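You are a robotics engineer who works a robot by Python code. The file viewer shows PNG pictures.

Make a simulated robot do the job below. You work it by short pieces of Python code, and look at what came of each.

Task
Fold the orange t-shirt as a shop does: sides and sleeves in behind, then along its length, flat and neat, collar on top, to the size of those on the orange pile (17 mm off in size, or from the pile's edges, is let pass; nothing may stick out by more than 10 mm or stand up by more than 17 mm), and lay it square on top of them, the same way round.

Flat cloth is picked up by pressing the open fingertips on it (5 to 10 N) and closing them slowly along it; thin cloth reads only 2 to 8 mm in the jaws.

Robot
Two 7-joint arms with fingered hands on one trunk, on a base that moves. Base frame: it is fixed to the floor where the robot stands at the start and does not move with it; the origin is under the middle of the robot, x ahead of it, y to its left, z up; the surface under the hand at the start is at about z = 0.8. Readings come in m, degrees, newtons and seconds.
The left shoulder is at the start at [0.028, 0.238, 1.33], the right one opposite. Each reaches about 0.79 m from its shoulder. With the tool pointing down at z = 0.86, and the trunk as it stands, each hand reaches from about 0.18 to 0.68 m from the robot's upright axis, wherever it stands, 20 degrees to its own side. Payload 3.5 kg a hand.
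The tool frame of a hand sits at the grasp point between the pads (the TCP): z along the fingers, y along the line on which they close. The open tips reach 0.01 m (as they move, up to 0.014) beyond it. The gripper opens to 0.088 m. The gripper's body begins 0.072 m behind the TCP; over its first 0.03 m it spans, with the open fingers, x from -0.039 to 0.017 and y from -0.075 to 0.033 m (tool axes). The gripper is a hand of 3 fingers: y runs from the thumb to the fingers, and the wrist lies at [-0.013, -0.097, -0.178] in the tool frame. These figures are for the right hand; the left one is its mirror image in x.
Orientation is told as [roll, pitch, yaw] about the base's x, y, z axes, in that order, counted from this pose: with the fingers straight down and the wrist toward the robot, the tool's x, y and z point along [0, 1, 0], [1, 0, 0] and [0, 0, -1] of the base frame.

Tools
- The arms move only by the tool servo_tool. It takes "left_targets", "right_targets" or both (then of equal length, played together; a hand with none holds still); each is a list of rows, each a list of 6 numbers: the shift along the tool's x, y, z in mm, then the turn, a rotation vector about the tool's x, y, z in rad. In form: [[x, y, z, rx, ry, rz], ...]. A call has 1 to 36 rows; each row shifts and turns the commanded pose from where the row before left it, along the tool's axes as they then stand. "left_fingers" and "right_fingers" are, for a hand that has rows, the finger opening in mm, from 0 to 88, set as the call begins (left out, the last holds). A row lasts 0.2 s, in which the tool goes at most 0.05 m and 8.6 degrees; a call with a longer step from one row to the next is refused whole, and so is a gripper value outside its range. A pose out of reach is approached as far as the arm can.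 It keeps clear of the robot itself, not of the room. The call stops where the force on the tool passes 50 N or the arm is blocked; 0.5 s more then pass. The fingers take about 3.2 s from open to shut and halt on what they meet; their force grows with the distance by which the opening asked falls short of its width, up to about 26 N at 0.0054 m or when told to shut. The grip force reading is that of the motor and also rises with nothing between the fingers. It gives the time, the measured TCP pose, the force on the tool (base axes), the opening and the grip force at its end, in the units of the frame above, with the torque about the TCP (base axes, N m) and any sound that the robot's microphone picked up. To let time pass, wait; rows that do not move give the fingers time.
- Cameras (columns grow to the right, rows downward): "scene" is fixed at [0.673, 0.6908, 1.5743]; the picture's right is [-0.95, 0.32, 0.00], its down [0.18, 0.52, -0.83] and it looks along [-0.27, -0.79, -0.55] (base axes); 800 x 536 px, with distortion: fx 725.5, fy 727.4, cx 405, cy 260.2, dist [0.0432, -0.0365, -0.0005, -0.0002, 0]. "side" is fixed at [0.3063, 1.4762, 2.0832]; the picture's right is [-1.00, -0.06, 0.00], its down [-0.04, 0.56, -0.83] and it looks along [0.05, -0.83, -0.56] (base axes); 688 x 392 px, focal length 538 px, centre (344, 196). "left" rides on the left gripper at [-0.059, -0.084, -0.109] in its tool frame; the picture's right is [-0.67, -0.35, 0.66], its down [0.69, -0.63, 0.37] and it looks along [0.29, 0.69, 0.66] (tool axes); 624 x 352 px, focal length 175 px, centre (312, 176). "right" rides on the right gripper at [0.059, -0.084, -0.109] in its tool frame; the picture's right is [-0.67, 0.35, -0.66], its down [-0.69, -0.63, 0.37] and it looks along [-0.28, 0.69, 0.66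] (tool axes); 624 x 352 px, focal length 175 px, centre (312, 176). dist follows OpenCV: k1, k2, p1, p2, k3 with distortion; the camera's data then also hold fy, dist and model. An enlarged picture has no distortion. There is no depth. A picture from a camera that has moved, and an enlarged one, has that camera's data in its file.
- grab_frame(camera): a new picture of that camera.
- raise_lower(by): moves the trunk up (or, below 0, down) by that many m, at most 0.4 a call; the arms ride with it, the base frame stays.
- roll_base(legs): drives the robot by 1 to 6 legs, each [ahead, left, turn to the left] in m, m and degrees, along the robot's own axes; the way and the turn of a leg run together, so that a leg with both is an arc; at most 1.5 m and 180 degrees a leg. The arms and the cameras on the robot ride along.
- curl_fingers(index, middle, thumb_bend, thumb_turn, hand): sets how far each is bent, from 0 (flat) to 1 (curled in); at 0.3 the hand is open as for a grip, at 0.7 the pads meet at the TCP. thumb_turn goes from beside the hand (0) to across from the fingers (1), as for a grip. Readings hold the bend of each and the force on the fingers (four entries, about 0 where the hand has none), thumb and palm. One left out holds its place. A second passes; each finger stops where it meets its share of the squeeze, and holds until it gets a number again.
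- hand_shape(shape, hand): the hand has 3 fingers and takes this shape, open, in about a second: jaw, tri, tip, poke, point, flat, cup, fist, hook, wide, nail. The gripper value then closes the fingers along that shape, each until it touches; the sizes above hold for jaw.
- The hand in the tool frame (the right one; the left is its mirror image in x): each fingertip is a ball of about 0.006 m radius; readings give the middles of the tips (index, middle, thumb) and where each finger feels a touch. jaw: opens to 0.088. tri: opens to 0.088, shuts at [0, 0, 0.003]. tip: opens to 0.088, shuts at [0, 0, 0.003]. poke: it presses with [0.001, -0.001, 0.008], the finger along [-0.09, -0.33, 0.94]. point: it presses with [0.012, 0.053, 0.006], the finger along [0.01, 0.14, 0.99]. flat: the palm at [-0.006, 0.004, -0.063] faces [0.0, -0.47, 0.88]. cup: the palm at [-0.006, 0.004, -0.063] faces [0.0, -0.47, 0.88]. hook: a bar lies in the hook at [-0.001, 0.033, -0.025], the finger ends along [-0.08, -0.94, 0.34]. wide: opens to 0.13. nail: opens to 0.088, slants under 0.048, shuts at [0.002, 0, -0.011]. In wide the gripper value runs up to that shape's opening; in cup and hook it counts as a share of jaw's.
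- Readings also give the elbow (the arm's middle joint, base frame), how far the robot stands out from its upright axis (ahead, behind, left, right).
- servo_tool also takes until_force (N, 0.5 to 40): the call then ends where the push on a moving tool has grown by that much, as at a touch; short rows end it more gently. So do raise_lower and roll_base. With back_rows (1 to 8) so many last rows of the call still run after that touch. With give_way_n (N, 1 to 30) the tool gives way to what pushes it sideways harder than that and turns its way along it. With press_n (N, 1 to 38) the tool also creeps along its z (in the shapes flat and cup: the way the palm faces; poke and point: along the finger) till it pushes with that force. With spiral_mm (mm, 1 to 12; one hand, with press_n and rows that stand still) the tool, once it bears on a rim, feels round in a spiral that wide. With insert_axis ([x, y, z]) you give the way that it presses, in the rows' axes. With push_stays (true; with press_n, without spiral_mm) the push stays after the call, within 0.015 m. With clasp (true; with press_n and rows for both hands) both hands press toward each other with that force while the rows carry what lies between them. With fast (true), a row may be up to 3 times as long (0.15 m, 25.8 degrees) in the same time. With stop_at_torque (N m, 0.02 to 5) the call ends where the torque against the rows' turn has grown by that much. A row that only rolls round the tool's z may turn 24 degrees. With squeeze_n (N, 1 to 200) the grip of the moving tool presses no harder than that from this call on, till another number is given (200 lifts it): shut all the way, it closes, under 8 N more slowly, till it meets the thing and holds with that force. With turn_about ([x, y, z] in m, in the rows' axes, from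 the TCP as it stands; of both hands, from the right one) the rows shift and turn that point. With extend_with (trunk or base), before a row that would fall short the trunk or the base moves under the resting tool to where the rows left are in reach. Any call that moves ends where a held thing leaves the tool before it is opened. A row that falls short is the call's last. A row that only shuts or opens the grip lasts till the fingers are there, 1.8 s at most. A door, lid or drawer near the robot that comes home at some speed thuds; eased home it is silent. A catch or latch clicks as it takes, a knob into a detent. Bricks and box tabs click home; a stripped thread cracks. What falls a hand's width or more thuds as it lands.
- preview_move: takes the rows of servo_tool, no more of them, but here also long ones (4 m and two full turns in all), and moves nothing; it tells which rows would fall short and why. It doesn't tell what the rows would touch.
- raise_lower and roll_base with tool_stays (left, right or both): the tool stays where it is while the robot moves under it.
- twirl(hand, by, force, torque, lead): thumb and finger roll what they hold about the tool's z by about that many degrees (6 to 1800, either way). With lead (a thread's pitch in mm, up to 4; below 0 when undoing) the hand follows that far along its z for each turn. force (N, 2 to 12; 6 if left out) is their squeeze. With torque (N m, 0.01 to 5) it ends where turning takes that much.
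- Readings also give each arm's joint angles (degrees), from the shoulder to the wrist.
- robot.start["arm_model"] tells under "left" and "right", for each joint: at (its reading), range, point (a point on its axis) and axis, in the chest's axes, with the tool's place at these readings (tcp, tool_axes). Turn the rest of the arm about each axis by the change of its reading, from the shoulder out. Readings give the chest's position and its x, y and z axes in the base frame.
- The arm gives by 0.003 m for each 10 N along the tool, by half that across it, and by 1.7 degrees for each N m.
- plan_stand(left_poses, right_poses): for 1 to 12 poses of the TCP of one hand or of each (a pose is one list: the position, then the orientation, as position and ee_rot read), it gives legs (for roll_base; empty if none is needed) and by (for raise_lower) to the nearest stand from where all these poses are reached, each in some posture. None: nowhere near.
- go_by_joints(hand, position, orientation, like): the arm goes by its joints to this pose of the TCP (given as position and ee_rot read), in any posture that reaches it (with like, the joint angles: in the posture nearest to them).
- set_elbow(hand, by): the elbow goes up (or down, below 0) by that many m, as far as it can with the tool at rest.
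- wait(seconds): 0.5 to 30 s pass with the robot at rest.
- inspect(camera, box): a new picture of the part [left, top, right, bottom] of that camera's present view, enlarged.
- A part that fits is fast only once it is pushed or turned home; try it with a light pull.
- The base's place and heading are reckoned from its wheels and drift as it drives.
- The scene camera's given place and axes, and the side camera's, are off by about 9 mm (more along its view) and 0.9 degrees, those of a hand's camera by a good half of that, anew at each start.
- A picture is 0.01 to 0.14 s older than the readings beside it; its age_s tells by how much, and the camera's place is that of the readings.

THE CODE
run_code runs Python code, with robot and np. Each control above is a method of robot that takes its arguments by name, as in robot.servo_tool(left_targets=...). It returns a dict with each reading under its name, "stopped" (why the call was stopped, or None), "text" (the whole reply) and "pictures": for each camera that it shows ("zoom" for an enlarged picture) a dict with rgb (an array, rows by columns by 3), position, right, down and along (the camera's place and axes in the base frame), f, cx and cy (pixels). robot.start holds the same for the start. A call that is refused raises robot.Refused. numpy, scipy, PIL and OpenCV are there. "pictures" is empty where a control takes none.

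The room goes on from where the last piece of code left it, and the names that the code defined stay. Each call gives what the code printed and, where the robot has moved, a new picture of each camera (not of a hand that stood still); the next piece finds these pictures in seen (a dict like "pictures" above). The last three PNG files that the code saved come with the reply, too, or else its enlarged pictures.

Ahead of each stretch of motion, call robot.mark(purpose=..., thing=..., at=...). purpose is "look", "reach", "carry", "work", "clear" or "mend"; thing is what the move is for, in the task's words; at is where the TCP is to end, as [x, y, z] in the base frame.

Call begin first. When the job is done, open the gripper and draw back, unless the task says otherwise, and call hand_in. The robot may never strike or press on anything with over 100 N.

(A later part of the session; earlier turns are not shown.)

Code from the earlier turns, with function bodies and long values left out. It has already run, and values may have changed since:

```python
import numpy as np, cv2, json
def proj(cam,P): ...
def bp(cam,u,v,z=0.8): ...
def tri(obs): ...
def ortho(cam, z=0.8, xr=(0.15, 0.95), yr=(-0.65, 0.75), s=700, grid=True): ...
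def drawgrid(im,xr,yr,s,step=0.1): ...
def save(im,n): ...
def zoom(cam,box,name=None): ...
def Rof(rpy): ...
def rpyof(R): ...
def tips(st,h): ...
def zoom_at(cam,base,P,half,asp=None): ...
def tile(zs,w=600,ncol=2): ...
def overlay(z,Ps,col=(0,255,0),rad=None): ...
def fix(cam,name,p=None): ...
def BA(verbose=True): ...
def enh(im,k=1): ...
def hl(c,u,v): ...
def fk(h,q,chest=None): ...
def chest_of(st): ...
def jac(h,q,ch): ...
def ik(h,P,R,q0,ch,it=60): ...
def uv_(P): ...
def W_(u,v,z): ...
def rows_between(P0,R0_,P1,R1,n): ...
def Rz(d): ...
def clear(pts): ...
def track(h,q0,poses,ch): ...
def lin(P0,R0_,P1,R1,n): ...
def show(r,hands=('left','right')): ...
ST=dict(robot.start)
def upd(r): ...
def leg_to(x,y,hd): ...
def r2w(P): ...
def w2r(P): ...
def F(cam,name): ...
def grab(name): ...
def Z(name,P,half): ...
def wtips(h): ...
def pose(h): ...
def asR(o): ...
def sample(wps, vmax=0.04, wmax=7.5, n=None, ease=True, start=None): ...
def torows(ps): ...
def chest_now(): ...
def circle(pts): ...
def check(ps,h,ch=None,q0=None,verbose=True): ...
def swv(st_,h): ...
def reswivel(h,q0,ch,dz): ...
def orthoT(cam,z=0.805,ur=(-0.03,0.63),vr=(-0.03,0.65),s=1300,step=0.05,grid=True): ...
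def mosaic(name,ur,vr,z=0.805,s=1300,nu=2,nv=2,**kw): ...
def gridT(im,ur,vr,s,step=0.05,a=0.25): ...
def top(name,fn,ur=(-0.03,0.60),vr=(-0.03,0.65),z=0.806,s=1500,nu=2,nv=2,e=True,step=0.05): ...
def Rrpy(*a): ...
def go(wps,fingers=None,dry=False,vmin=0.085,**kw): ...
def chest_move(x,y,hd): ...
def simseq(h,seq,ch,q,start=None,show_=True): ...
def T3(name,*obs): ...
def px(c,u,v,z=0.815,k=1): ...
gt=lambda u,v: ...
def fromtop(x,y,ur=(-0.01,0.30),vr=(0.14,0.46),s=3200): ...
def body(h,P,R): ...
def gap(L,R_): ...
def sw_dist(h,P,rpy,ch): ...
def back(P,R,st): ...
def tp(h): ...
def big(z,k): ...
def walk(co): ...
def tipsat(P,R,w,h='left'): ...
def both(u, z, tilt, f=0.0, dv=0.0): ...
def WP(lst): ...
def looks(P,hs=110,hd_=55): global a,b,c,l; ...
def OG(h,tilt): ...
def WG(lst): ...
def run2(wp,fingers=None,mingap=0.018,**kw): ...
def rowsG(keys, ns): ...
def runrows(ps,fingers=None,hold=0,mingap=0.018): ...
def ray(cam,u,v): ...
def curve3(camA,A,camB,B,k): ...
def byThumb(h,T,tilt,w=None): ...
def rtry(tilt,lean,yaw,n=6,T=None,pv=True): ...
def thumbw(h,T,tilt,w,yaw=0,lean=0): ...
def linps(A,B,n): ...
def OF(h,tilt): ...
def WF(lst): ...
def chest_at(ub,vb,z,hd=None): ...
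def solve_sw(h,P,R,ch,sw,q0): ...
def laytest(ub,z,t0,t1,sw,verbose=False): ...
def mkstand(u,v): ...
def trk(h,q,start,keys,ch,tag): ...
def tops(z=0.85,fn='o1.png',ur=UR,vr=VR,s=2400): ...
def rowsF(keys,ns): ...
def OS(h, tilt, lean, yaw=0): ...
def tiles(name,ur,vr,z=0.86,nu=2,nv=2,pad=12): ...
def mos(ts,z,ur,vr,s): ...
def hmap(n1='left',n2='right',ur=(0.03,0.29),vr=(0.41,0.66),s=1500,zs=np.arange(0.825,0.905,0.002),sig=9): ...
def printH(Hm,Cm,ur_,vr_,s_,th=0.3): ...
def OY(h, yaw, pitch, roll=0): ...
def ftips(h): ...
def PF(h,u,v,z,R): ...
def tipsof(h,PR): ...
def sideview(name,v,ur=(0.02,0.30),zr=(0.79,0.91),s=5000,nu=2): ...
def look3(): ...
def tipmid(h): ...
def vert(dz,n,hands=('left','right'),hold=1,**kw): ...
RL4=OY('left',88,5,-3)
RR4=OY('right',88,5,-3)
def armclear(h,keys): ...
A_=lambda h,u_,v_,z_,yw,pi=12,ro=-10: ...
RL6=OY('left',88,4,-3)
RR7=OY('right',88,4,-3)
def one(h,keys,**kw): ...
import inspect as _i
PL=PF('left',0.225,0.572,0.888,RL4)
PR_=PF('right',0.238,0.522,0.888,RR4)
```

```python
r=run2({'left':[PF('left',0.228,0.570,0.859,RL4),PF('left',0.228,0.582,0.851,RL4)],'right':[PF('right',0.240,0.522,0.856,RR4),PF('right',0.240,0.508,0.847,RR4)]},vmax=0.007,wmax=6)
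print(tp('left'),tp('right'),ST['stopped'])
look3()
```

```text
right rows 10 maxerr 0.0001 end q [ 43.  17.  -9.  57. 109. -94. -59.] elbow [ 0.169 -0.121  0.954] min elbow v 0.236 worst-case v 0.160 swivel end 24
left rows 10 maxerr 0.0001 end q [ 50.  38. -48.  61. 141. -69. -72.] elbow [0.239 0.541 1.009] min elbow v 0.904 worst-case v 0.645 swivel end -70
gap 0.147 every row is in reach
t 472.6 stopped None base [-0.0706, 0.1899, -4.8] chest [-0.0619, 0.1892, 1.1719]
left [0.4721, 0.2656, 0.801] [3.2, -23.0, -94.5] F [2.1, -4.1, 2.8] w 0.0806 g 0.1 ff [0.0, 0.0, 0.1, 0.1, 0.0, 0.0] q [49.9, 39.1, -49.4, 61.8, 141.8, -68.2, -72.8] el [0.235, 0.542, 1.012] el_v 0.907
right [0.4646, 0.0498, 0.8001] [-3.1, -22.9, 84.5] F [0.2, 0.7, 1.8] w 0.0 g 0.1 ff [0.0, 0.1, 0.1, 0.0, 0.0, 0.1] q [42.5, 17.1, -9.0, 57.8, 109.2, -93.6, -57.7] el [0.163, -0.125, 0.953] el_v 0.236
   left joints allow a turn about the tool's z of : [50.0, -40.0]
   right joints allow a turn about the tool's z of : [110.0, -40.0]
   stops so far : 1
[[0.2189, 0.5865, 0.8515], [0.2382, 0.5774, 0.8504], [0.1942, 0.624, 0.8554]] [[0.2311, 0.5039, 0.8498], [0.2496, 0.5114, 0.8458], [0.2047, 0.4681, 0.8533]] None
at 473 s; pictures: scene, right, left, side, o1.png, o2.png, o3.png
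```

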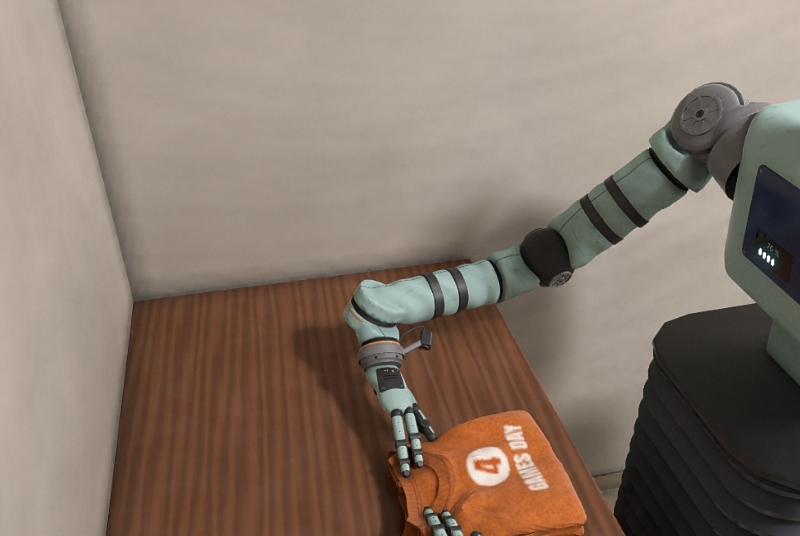

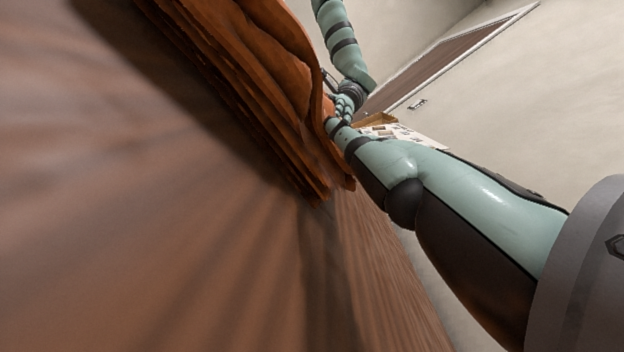

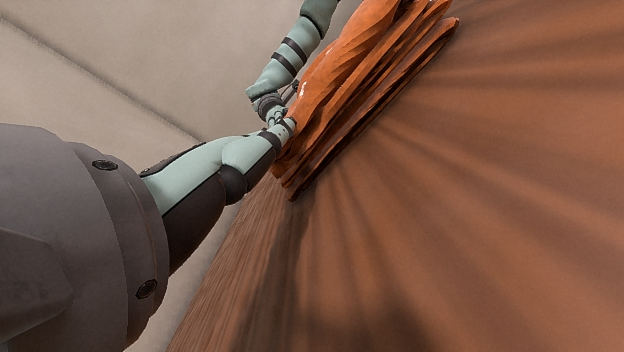

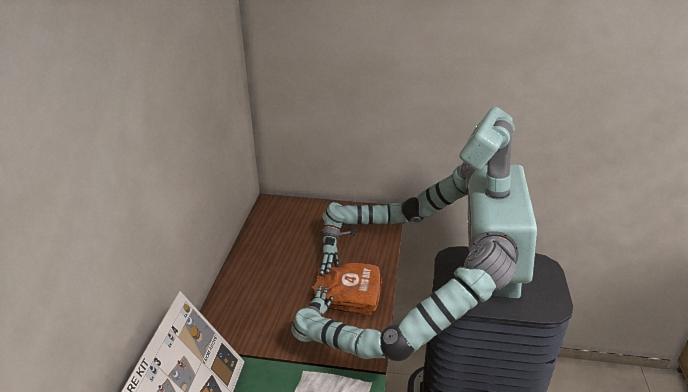

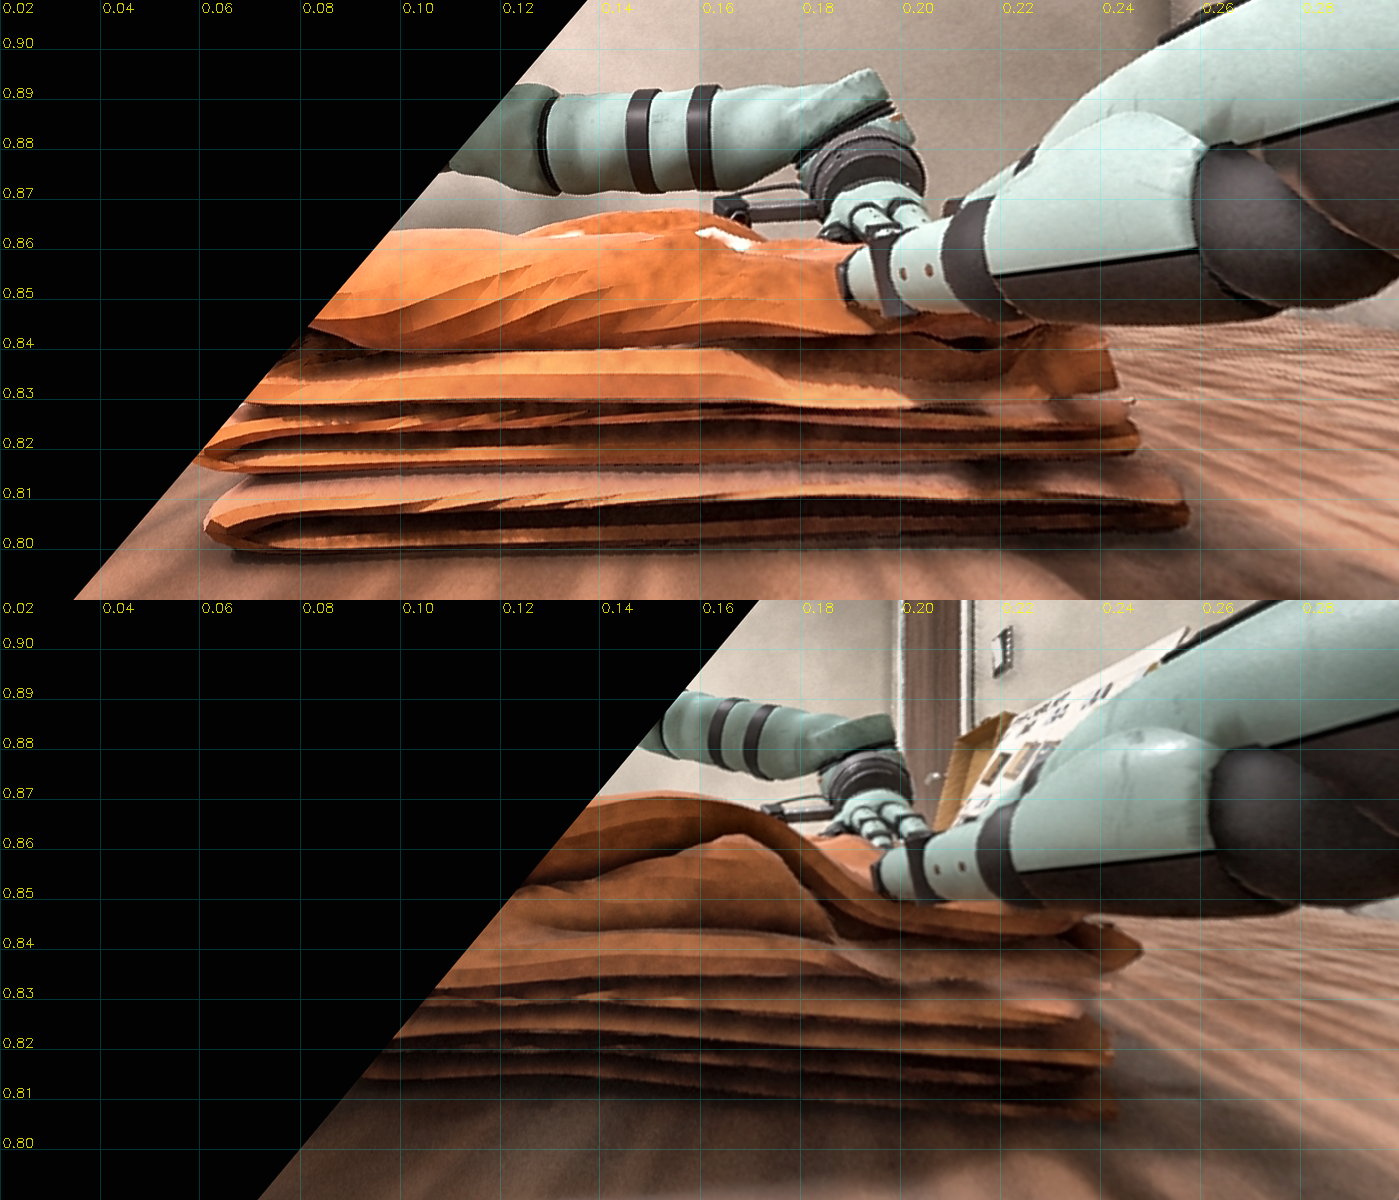

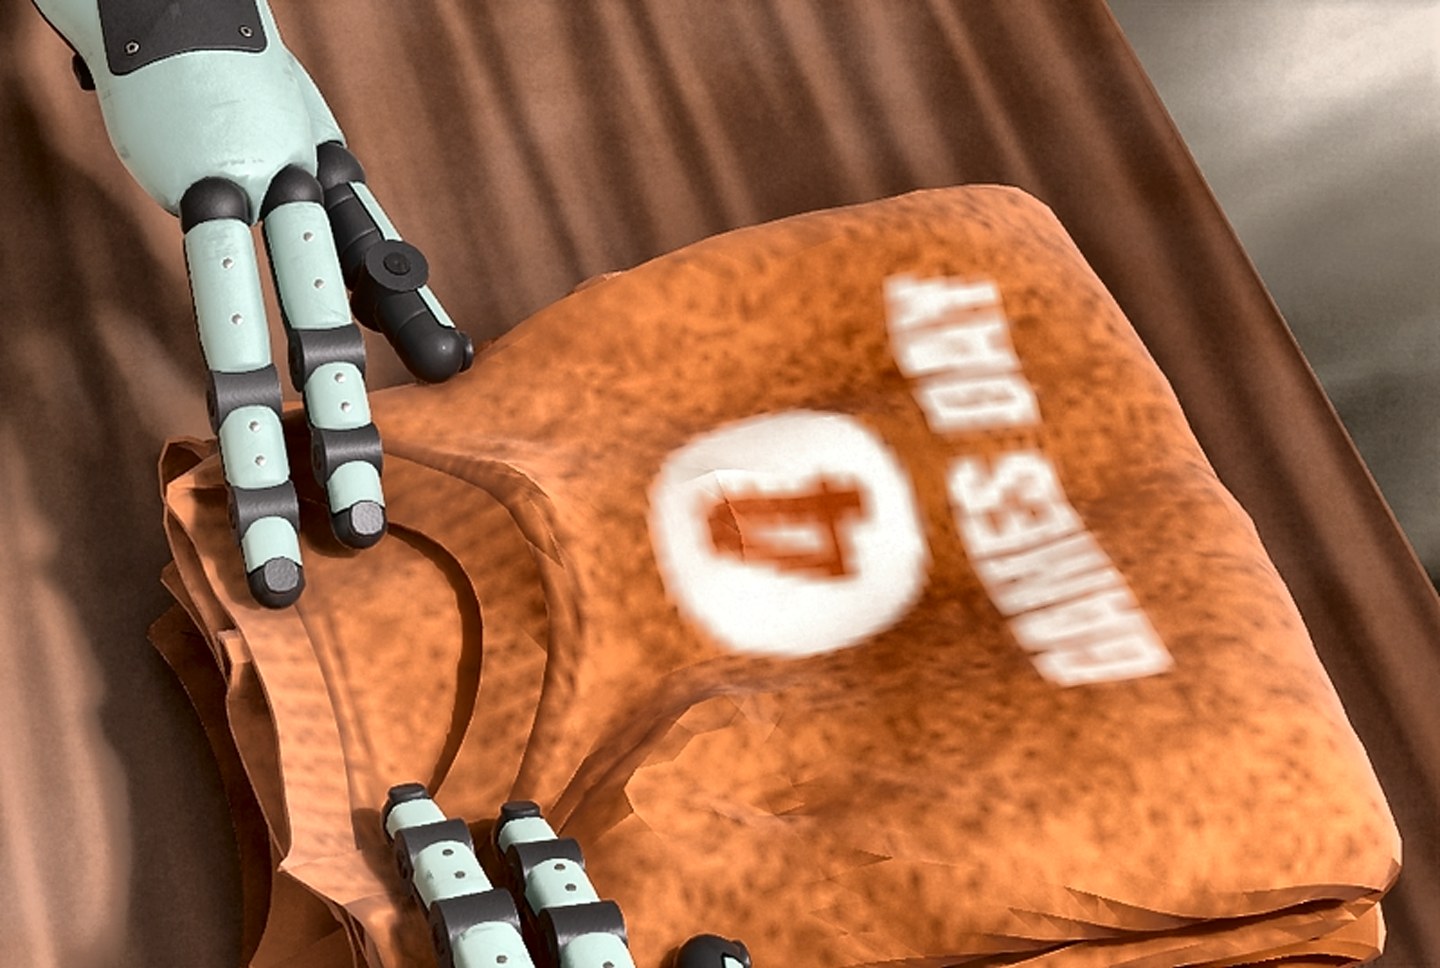

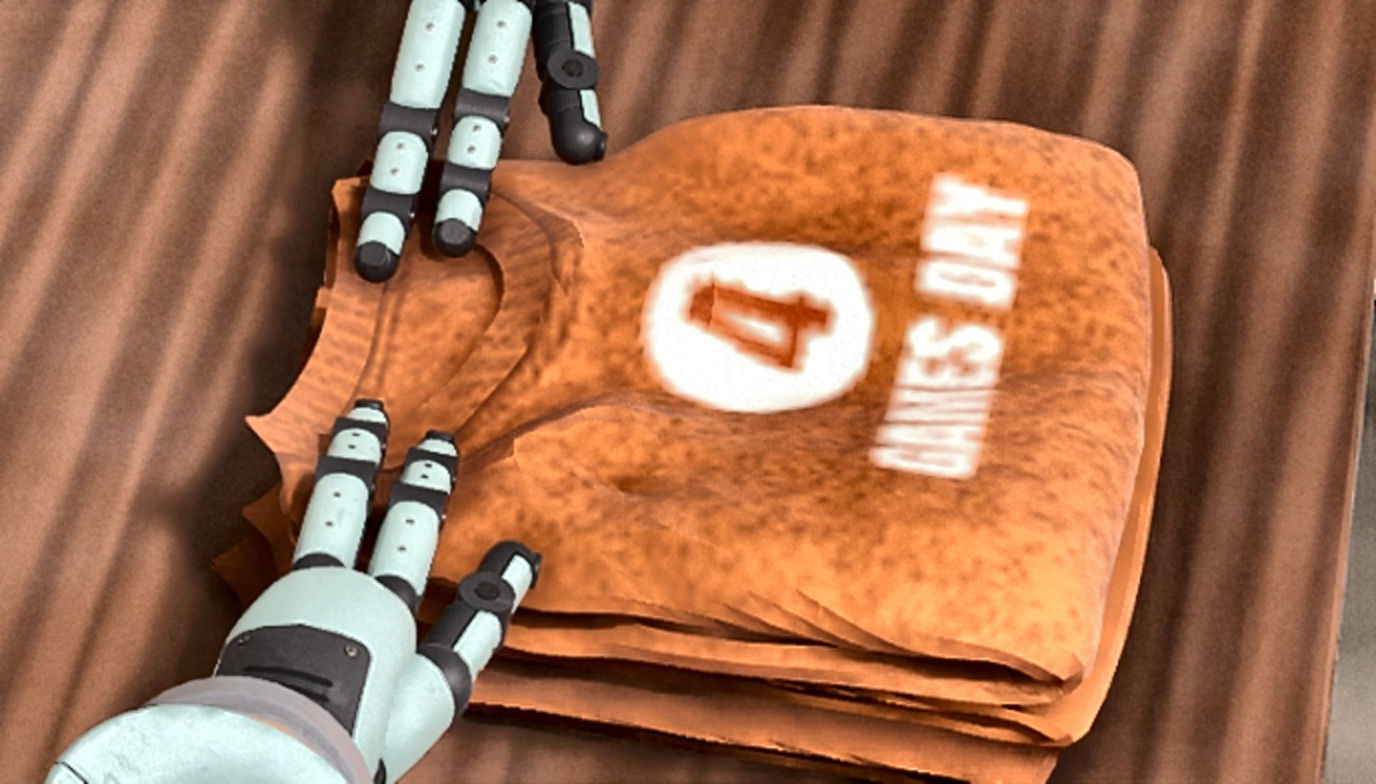

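```python
r=run2({'left':[PF('left',0.228,0.582,0.842,RL4)],'right':[PF('right',0.240,0.506,0.836,RR4)]},vmax=0.004,wmax=6)
print(tp('left'),tp('right'),ST['stopped'])
r=robot.wait(seconds=1.0); upd(r)
print(ST['left_mean force'],ST['right_mean force'],ST['left_finger forces'],ST['right_finger forces'])
r=run2({'left':[PF('left',0.228,0.582,0.872,RL4),PF('left',0.20,0.575,0.885,RL4),PF('left',0.165,0.565,0.882,RL4)],'right':[PF('right',0.240,0.506,0.870,RR4),PF('right',0.205,0.505,0.889,RR4),PF('right',0.158,0.503,0.887,RR4)]},vmax=0.015,wmax=6)
print(tp('left'),tp('right'),ST['stopped'])
look3()
```

```text
right rows 5 maxerr 0.0001 end q [ 43.  16.  -8.  54. 109. -93. -61.] elbow [ 0.17  -0.119  0.954] min elbow v 0.240 worst-case v 0.173 swivel end 24
left rows 5 maxerr 0.0001 end q [ 50.  37. -49.  59. 142. -69. -75.] elbow [0.24  0.537 1.007] min elbow v 0.902 worst-case v 0.669 swivel end -71
gap 0.175 every row is in reach
t 474.1 stopped None base [-0.0706, 0.1899, -4.8] chest [-0.0621, 0.1893, 1.1719]
left [0.4716, 0.2661, 0.7923] [3.2, -23.0, -94.5] F [0.8, -1.0, 4.6] w 0.0806 g 0.1 ff [0.0, 0.0, 0.0, 0.0, 0.0, 0.0] q [49.4, 38.0, -49.0, 60.0, 141.9, -68.7, -74.0] el [0.234, 0.538, 1.008] el_v 0.902
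right [0.4637, 0.0485, 0.789] [-3.1, -23.0, 84.5] F [-0.5, 0.2, 2.7] w 0.0 g 0.0 ff [0.0, 0.0, 0.0, 0.0, 0.0, 0.1] q [42.5, 16.5, -8.7, 55.4, 108.9, -93.1, -60.3] el [0.163, -0.122, 0.952] el_v 0.239
   left joints allow a turn about the tool's z of : [50.0, -40.0]
   right joints allow a turn about the tool's z of : [110.0, -30.0]
   stops so far : 1
[[0.2183, 0.587, 0.8428], [0.2377, 0.5779, 0.8417], [0.1937, 0.6244, 0.8467]] [[0.2303, 0.5025, 0.8388], [0.2491, 0.5112, 0.8395], [0.2039, 0.4666, 0.8422]] None
[0.76, -0.97, 4.67] [-0.47, 0.22, 2.66] [0.1, 0.0, 0.0, 0.0, 0.0, 0.0] [0.0, 0.0, 0.0, 0.1, 0.0, 0.0]
right rows 11 maxerr 0.0002 end q [ 28.  23. -11.  90. 110. -94. -41.] elbow [ 0.095 -0.16   0.918] min elbow v 0.195 worst-case v 0.096 swivel end 29
left rows 11 maxerr 0.0002 end q [ 44.  49. -51.  87. 133. -55. -63.] elbow [0.211 0.595 1.02 ] min elbow v 0.905 worst-case v 0.602 swivel end -75
gap 0.162 every row is in reach
t 477.9 stopped None base [-0.0706, 0.1899, -4.8] chest [-0.0626, 0.1893, 1.1719]
left [0.4071, 0.2534, 0.832] [3.3, -22.9, -94.4] F [2.9, -0.6, 3.2] w 0.0806 g 0.1 ff [0.1, 0.1, 0.1, 0.1, 0.0, 0.0] q [44.3, 49.5, -51.5, 88.1, 132.9, -54.8, -63.0] el [0.207, 0.595, 1.022] el_v 0.957
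right [0.3816, 0.0523, 0.8396] [-3.5, -23.0, 84.9] F [-0.1, -0.5, 1.1] w 0.0 g 0.1 ff [0.0, 0.0, 0.0, 0.0, 0.0, 0.0] q [27.2, 22.1, -10.3, 90.6, 109.8, -95.5, -40.2] el [0.089, -0.16, 0.916] el_v 0.195
   left joints allow a turn about the tool's z of : [200.0, -30.0]
   right joints allow a turn about the tool's z of : [100.0, -200.0]
   stops so far : 1
[[0.1558, 0.5677, 0.8821], [0.1746, 0.5596, 0.8813], [0.1305, 0.606, 0.8863]] [[0.1485, 0.4985, 0.885], [0.1661, 0.5074, 0.8904], [0.1213, 0.4632, 0.8926]] None
at 478 s; pictures: scene, right, left, side, o1.png, o2.png, o3.png
```

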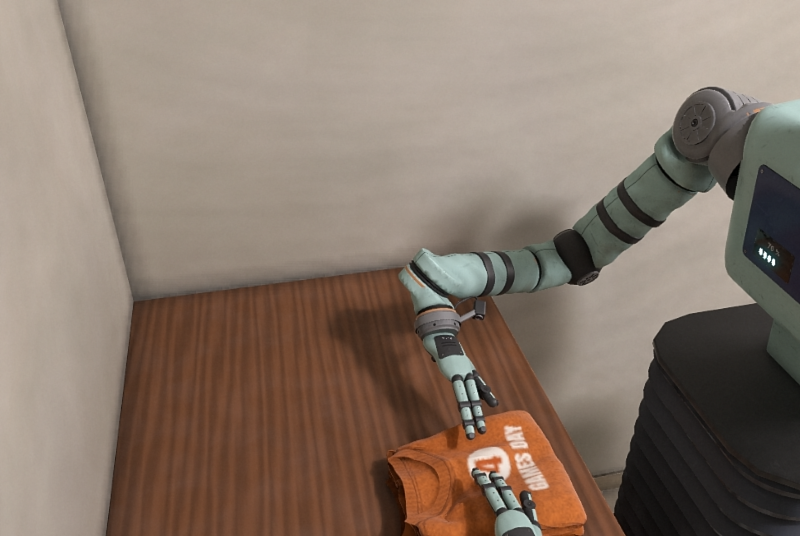

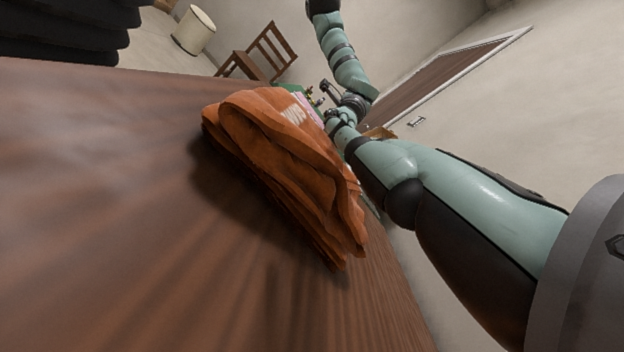

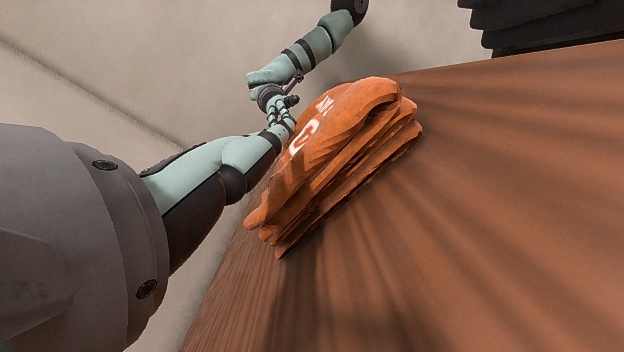

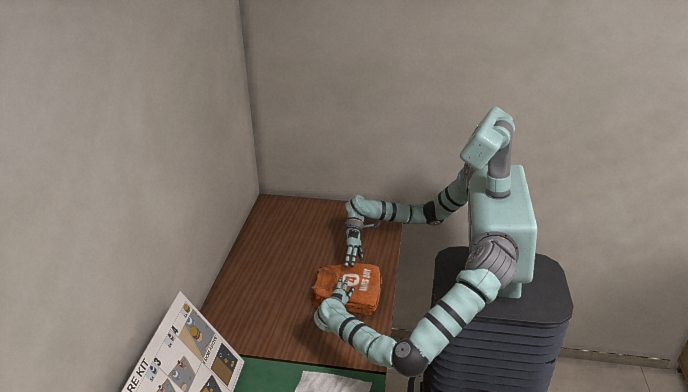

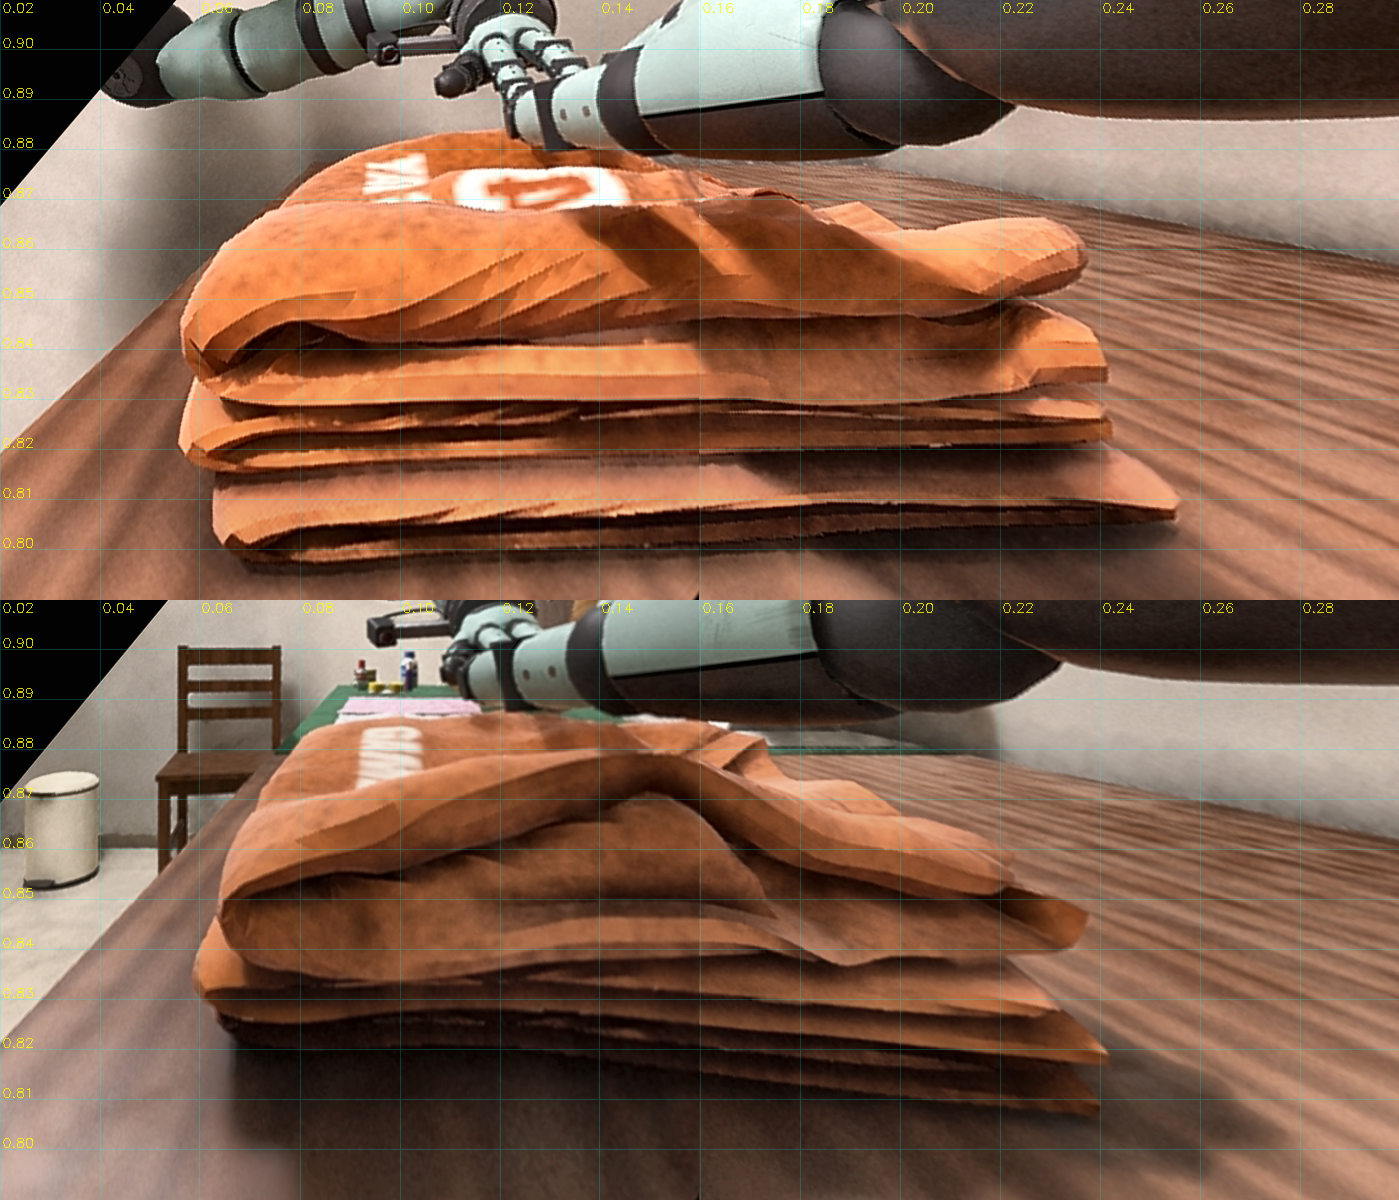

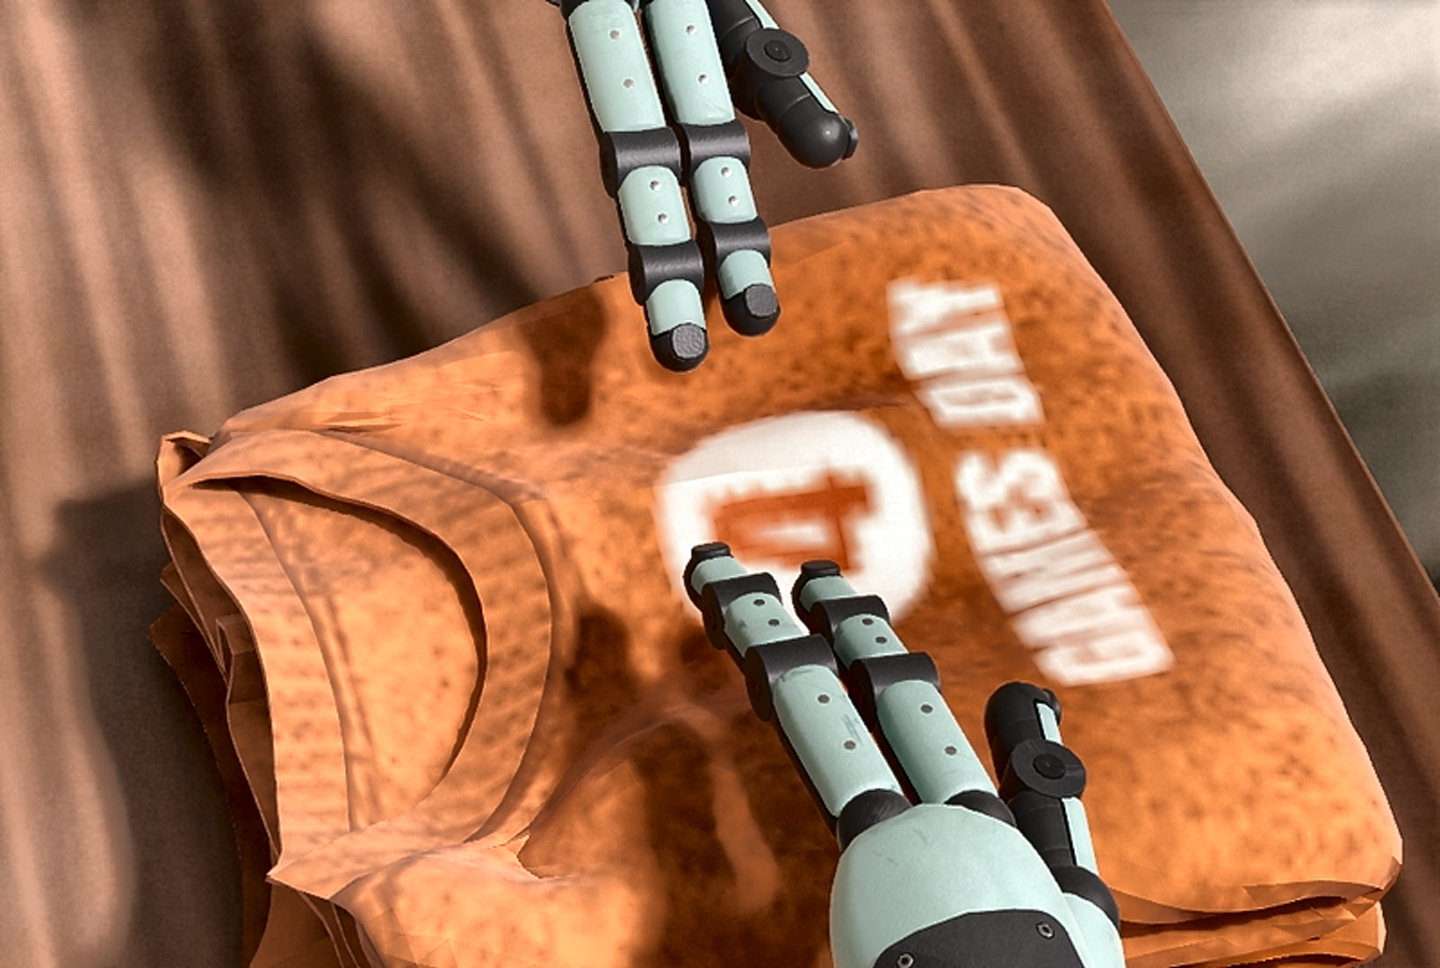

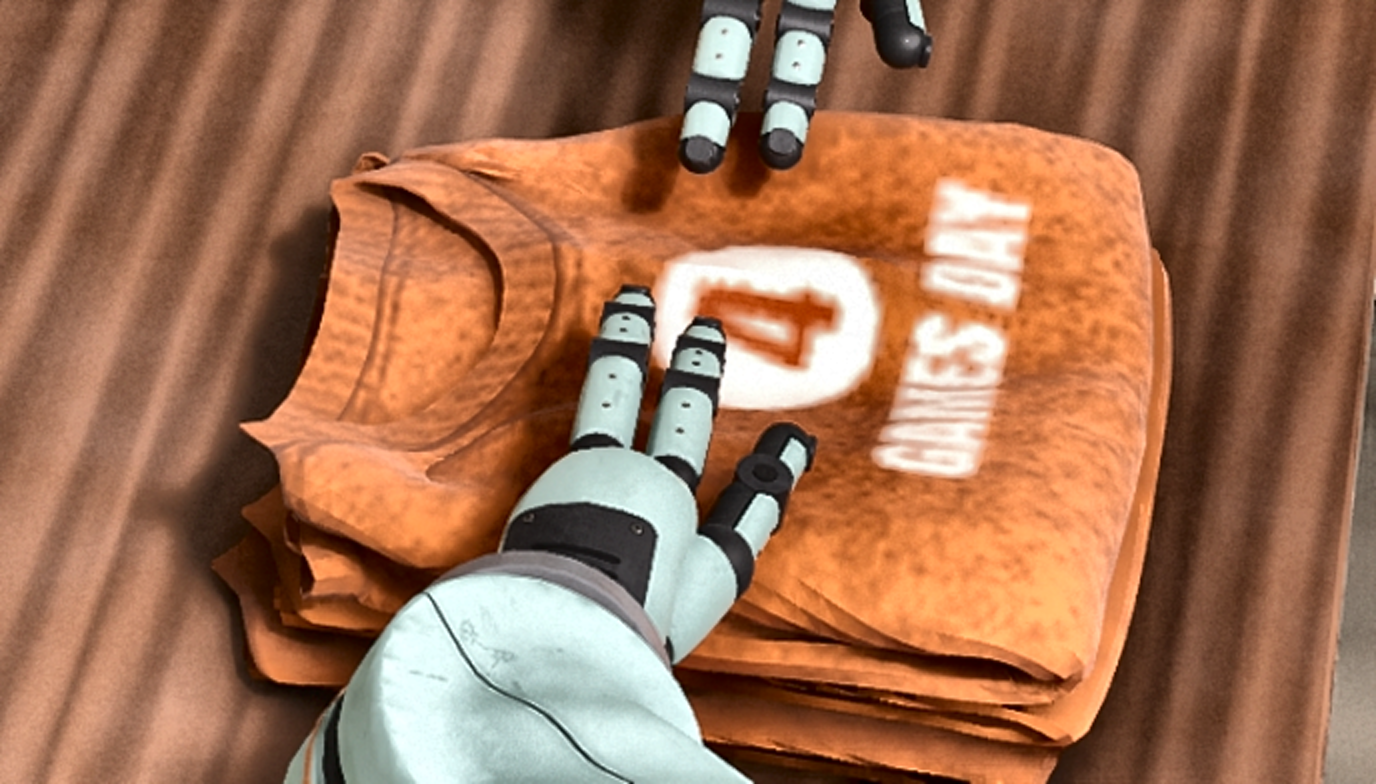

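```python
r=run2({'left':[PF('left',0.172,0.565,0.866,RL4),PF('left',0.172,0.566,0.848,RL4)],'right':[PF('right',0.160,0.503,0.872,RR4),PF('right',0.160,0.508,0.842,RR4)]},vmax=0.007,wmax=6)
print(tp('left'),tp('right'),ST['stopped'])
look3()
```

```text
right rows 9 maxerr 0.0001 end q [ 27.  18. -10.  82. 107. -94. -49.] elbow [ 0.091 -0.139  0.908] min elbow v 0.199 worst-case v 0.097 swivel end 25
left rows 9 maxerr 0.0001 end q [ 43.  45. -51.  79. 134. -57. -69.] elbow [0.21  0.578 1.003] min elbow v 0.940 worst-case v 0.603 swivel end -73
gap 0.158 every row is in reach
t 480.2 stopped None base [-0.0706, 0.1899, -4.8] chest [-0.0627, 0.1893, 1.1719]
left [0.4146, 0.2545, 0.7977] [3.3, -23.0, -94.4] F [0.6, -0.8, 5.4] w 0.0806 g 0.0 ff [0.1, 0.0, 0.1, 0.1, 0.0, 0.0] q [42.7, 44.8, -50.6, 80.3, 133.9, -57.3, -68.4] el [0.205, 0.578, 1.003] el_v 0.94
right [0.3847, 0.0568, 0.7952] [-3.3, -23.2, 84.3] F [0.6, -0.4, 1.3] w 0.0 g 0.0 ff [0.0, 0.1, 0.1, 0.0, 0.1, 0.0] q [26.2, 18.8, -10.3, 83.2, 106.8, -93.0, -48.7] el [0.085, -0.144, 0.908] el_v 0.21
   left joints allow a turn about the tool's z of : [190.0, -30.0]
   right joints allow a turn about the tool's z of : [90.0, -190.0]
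   stops so far : 1
[[0.1642, 0.5703, 0.8472], [0.182, 0.5614, 0.8471], [0.1379, 0.6079, 0.852]] [[0.1503, 0.5036, 0.8431], [0.169, 0.5131, 0.8475], [0.1245, 0.4681, 0.8484]] None
at 480 s; pictures: scene, right, left, side, o1.png, o2.png, o3.png
```

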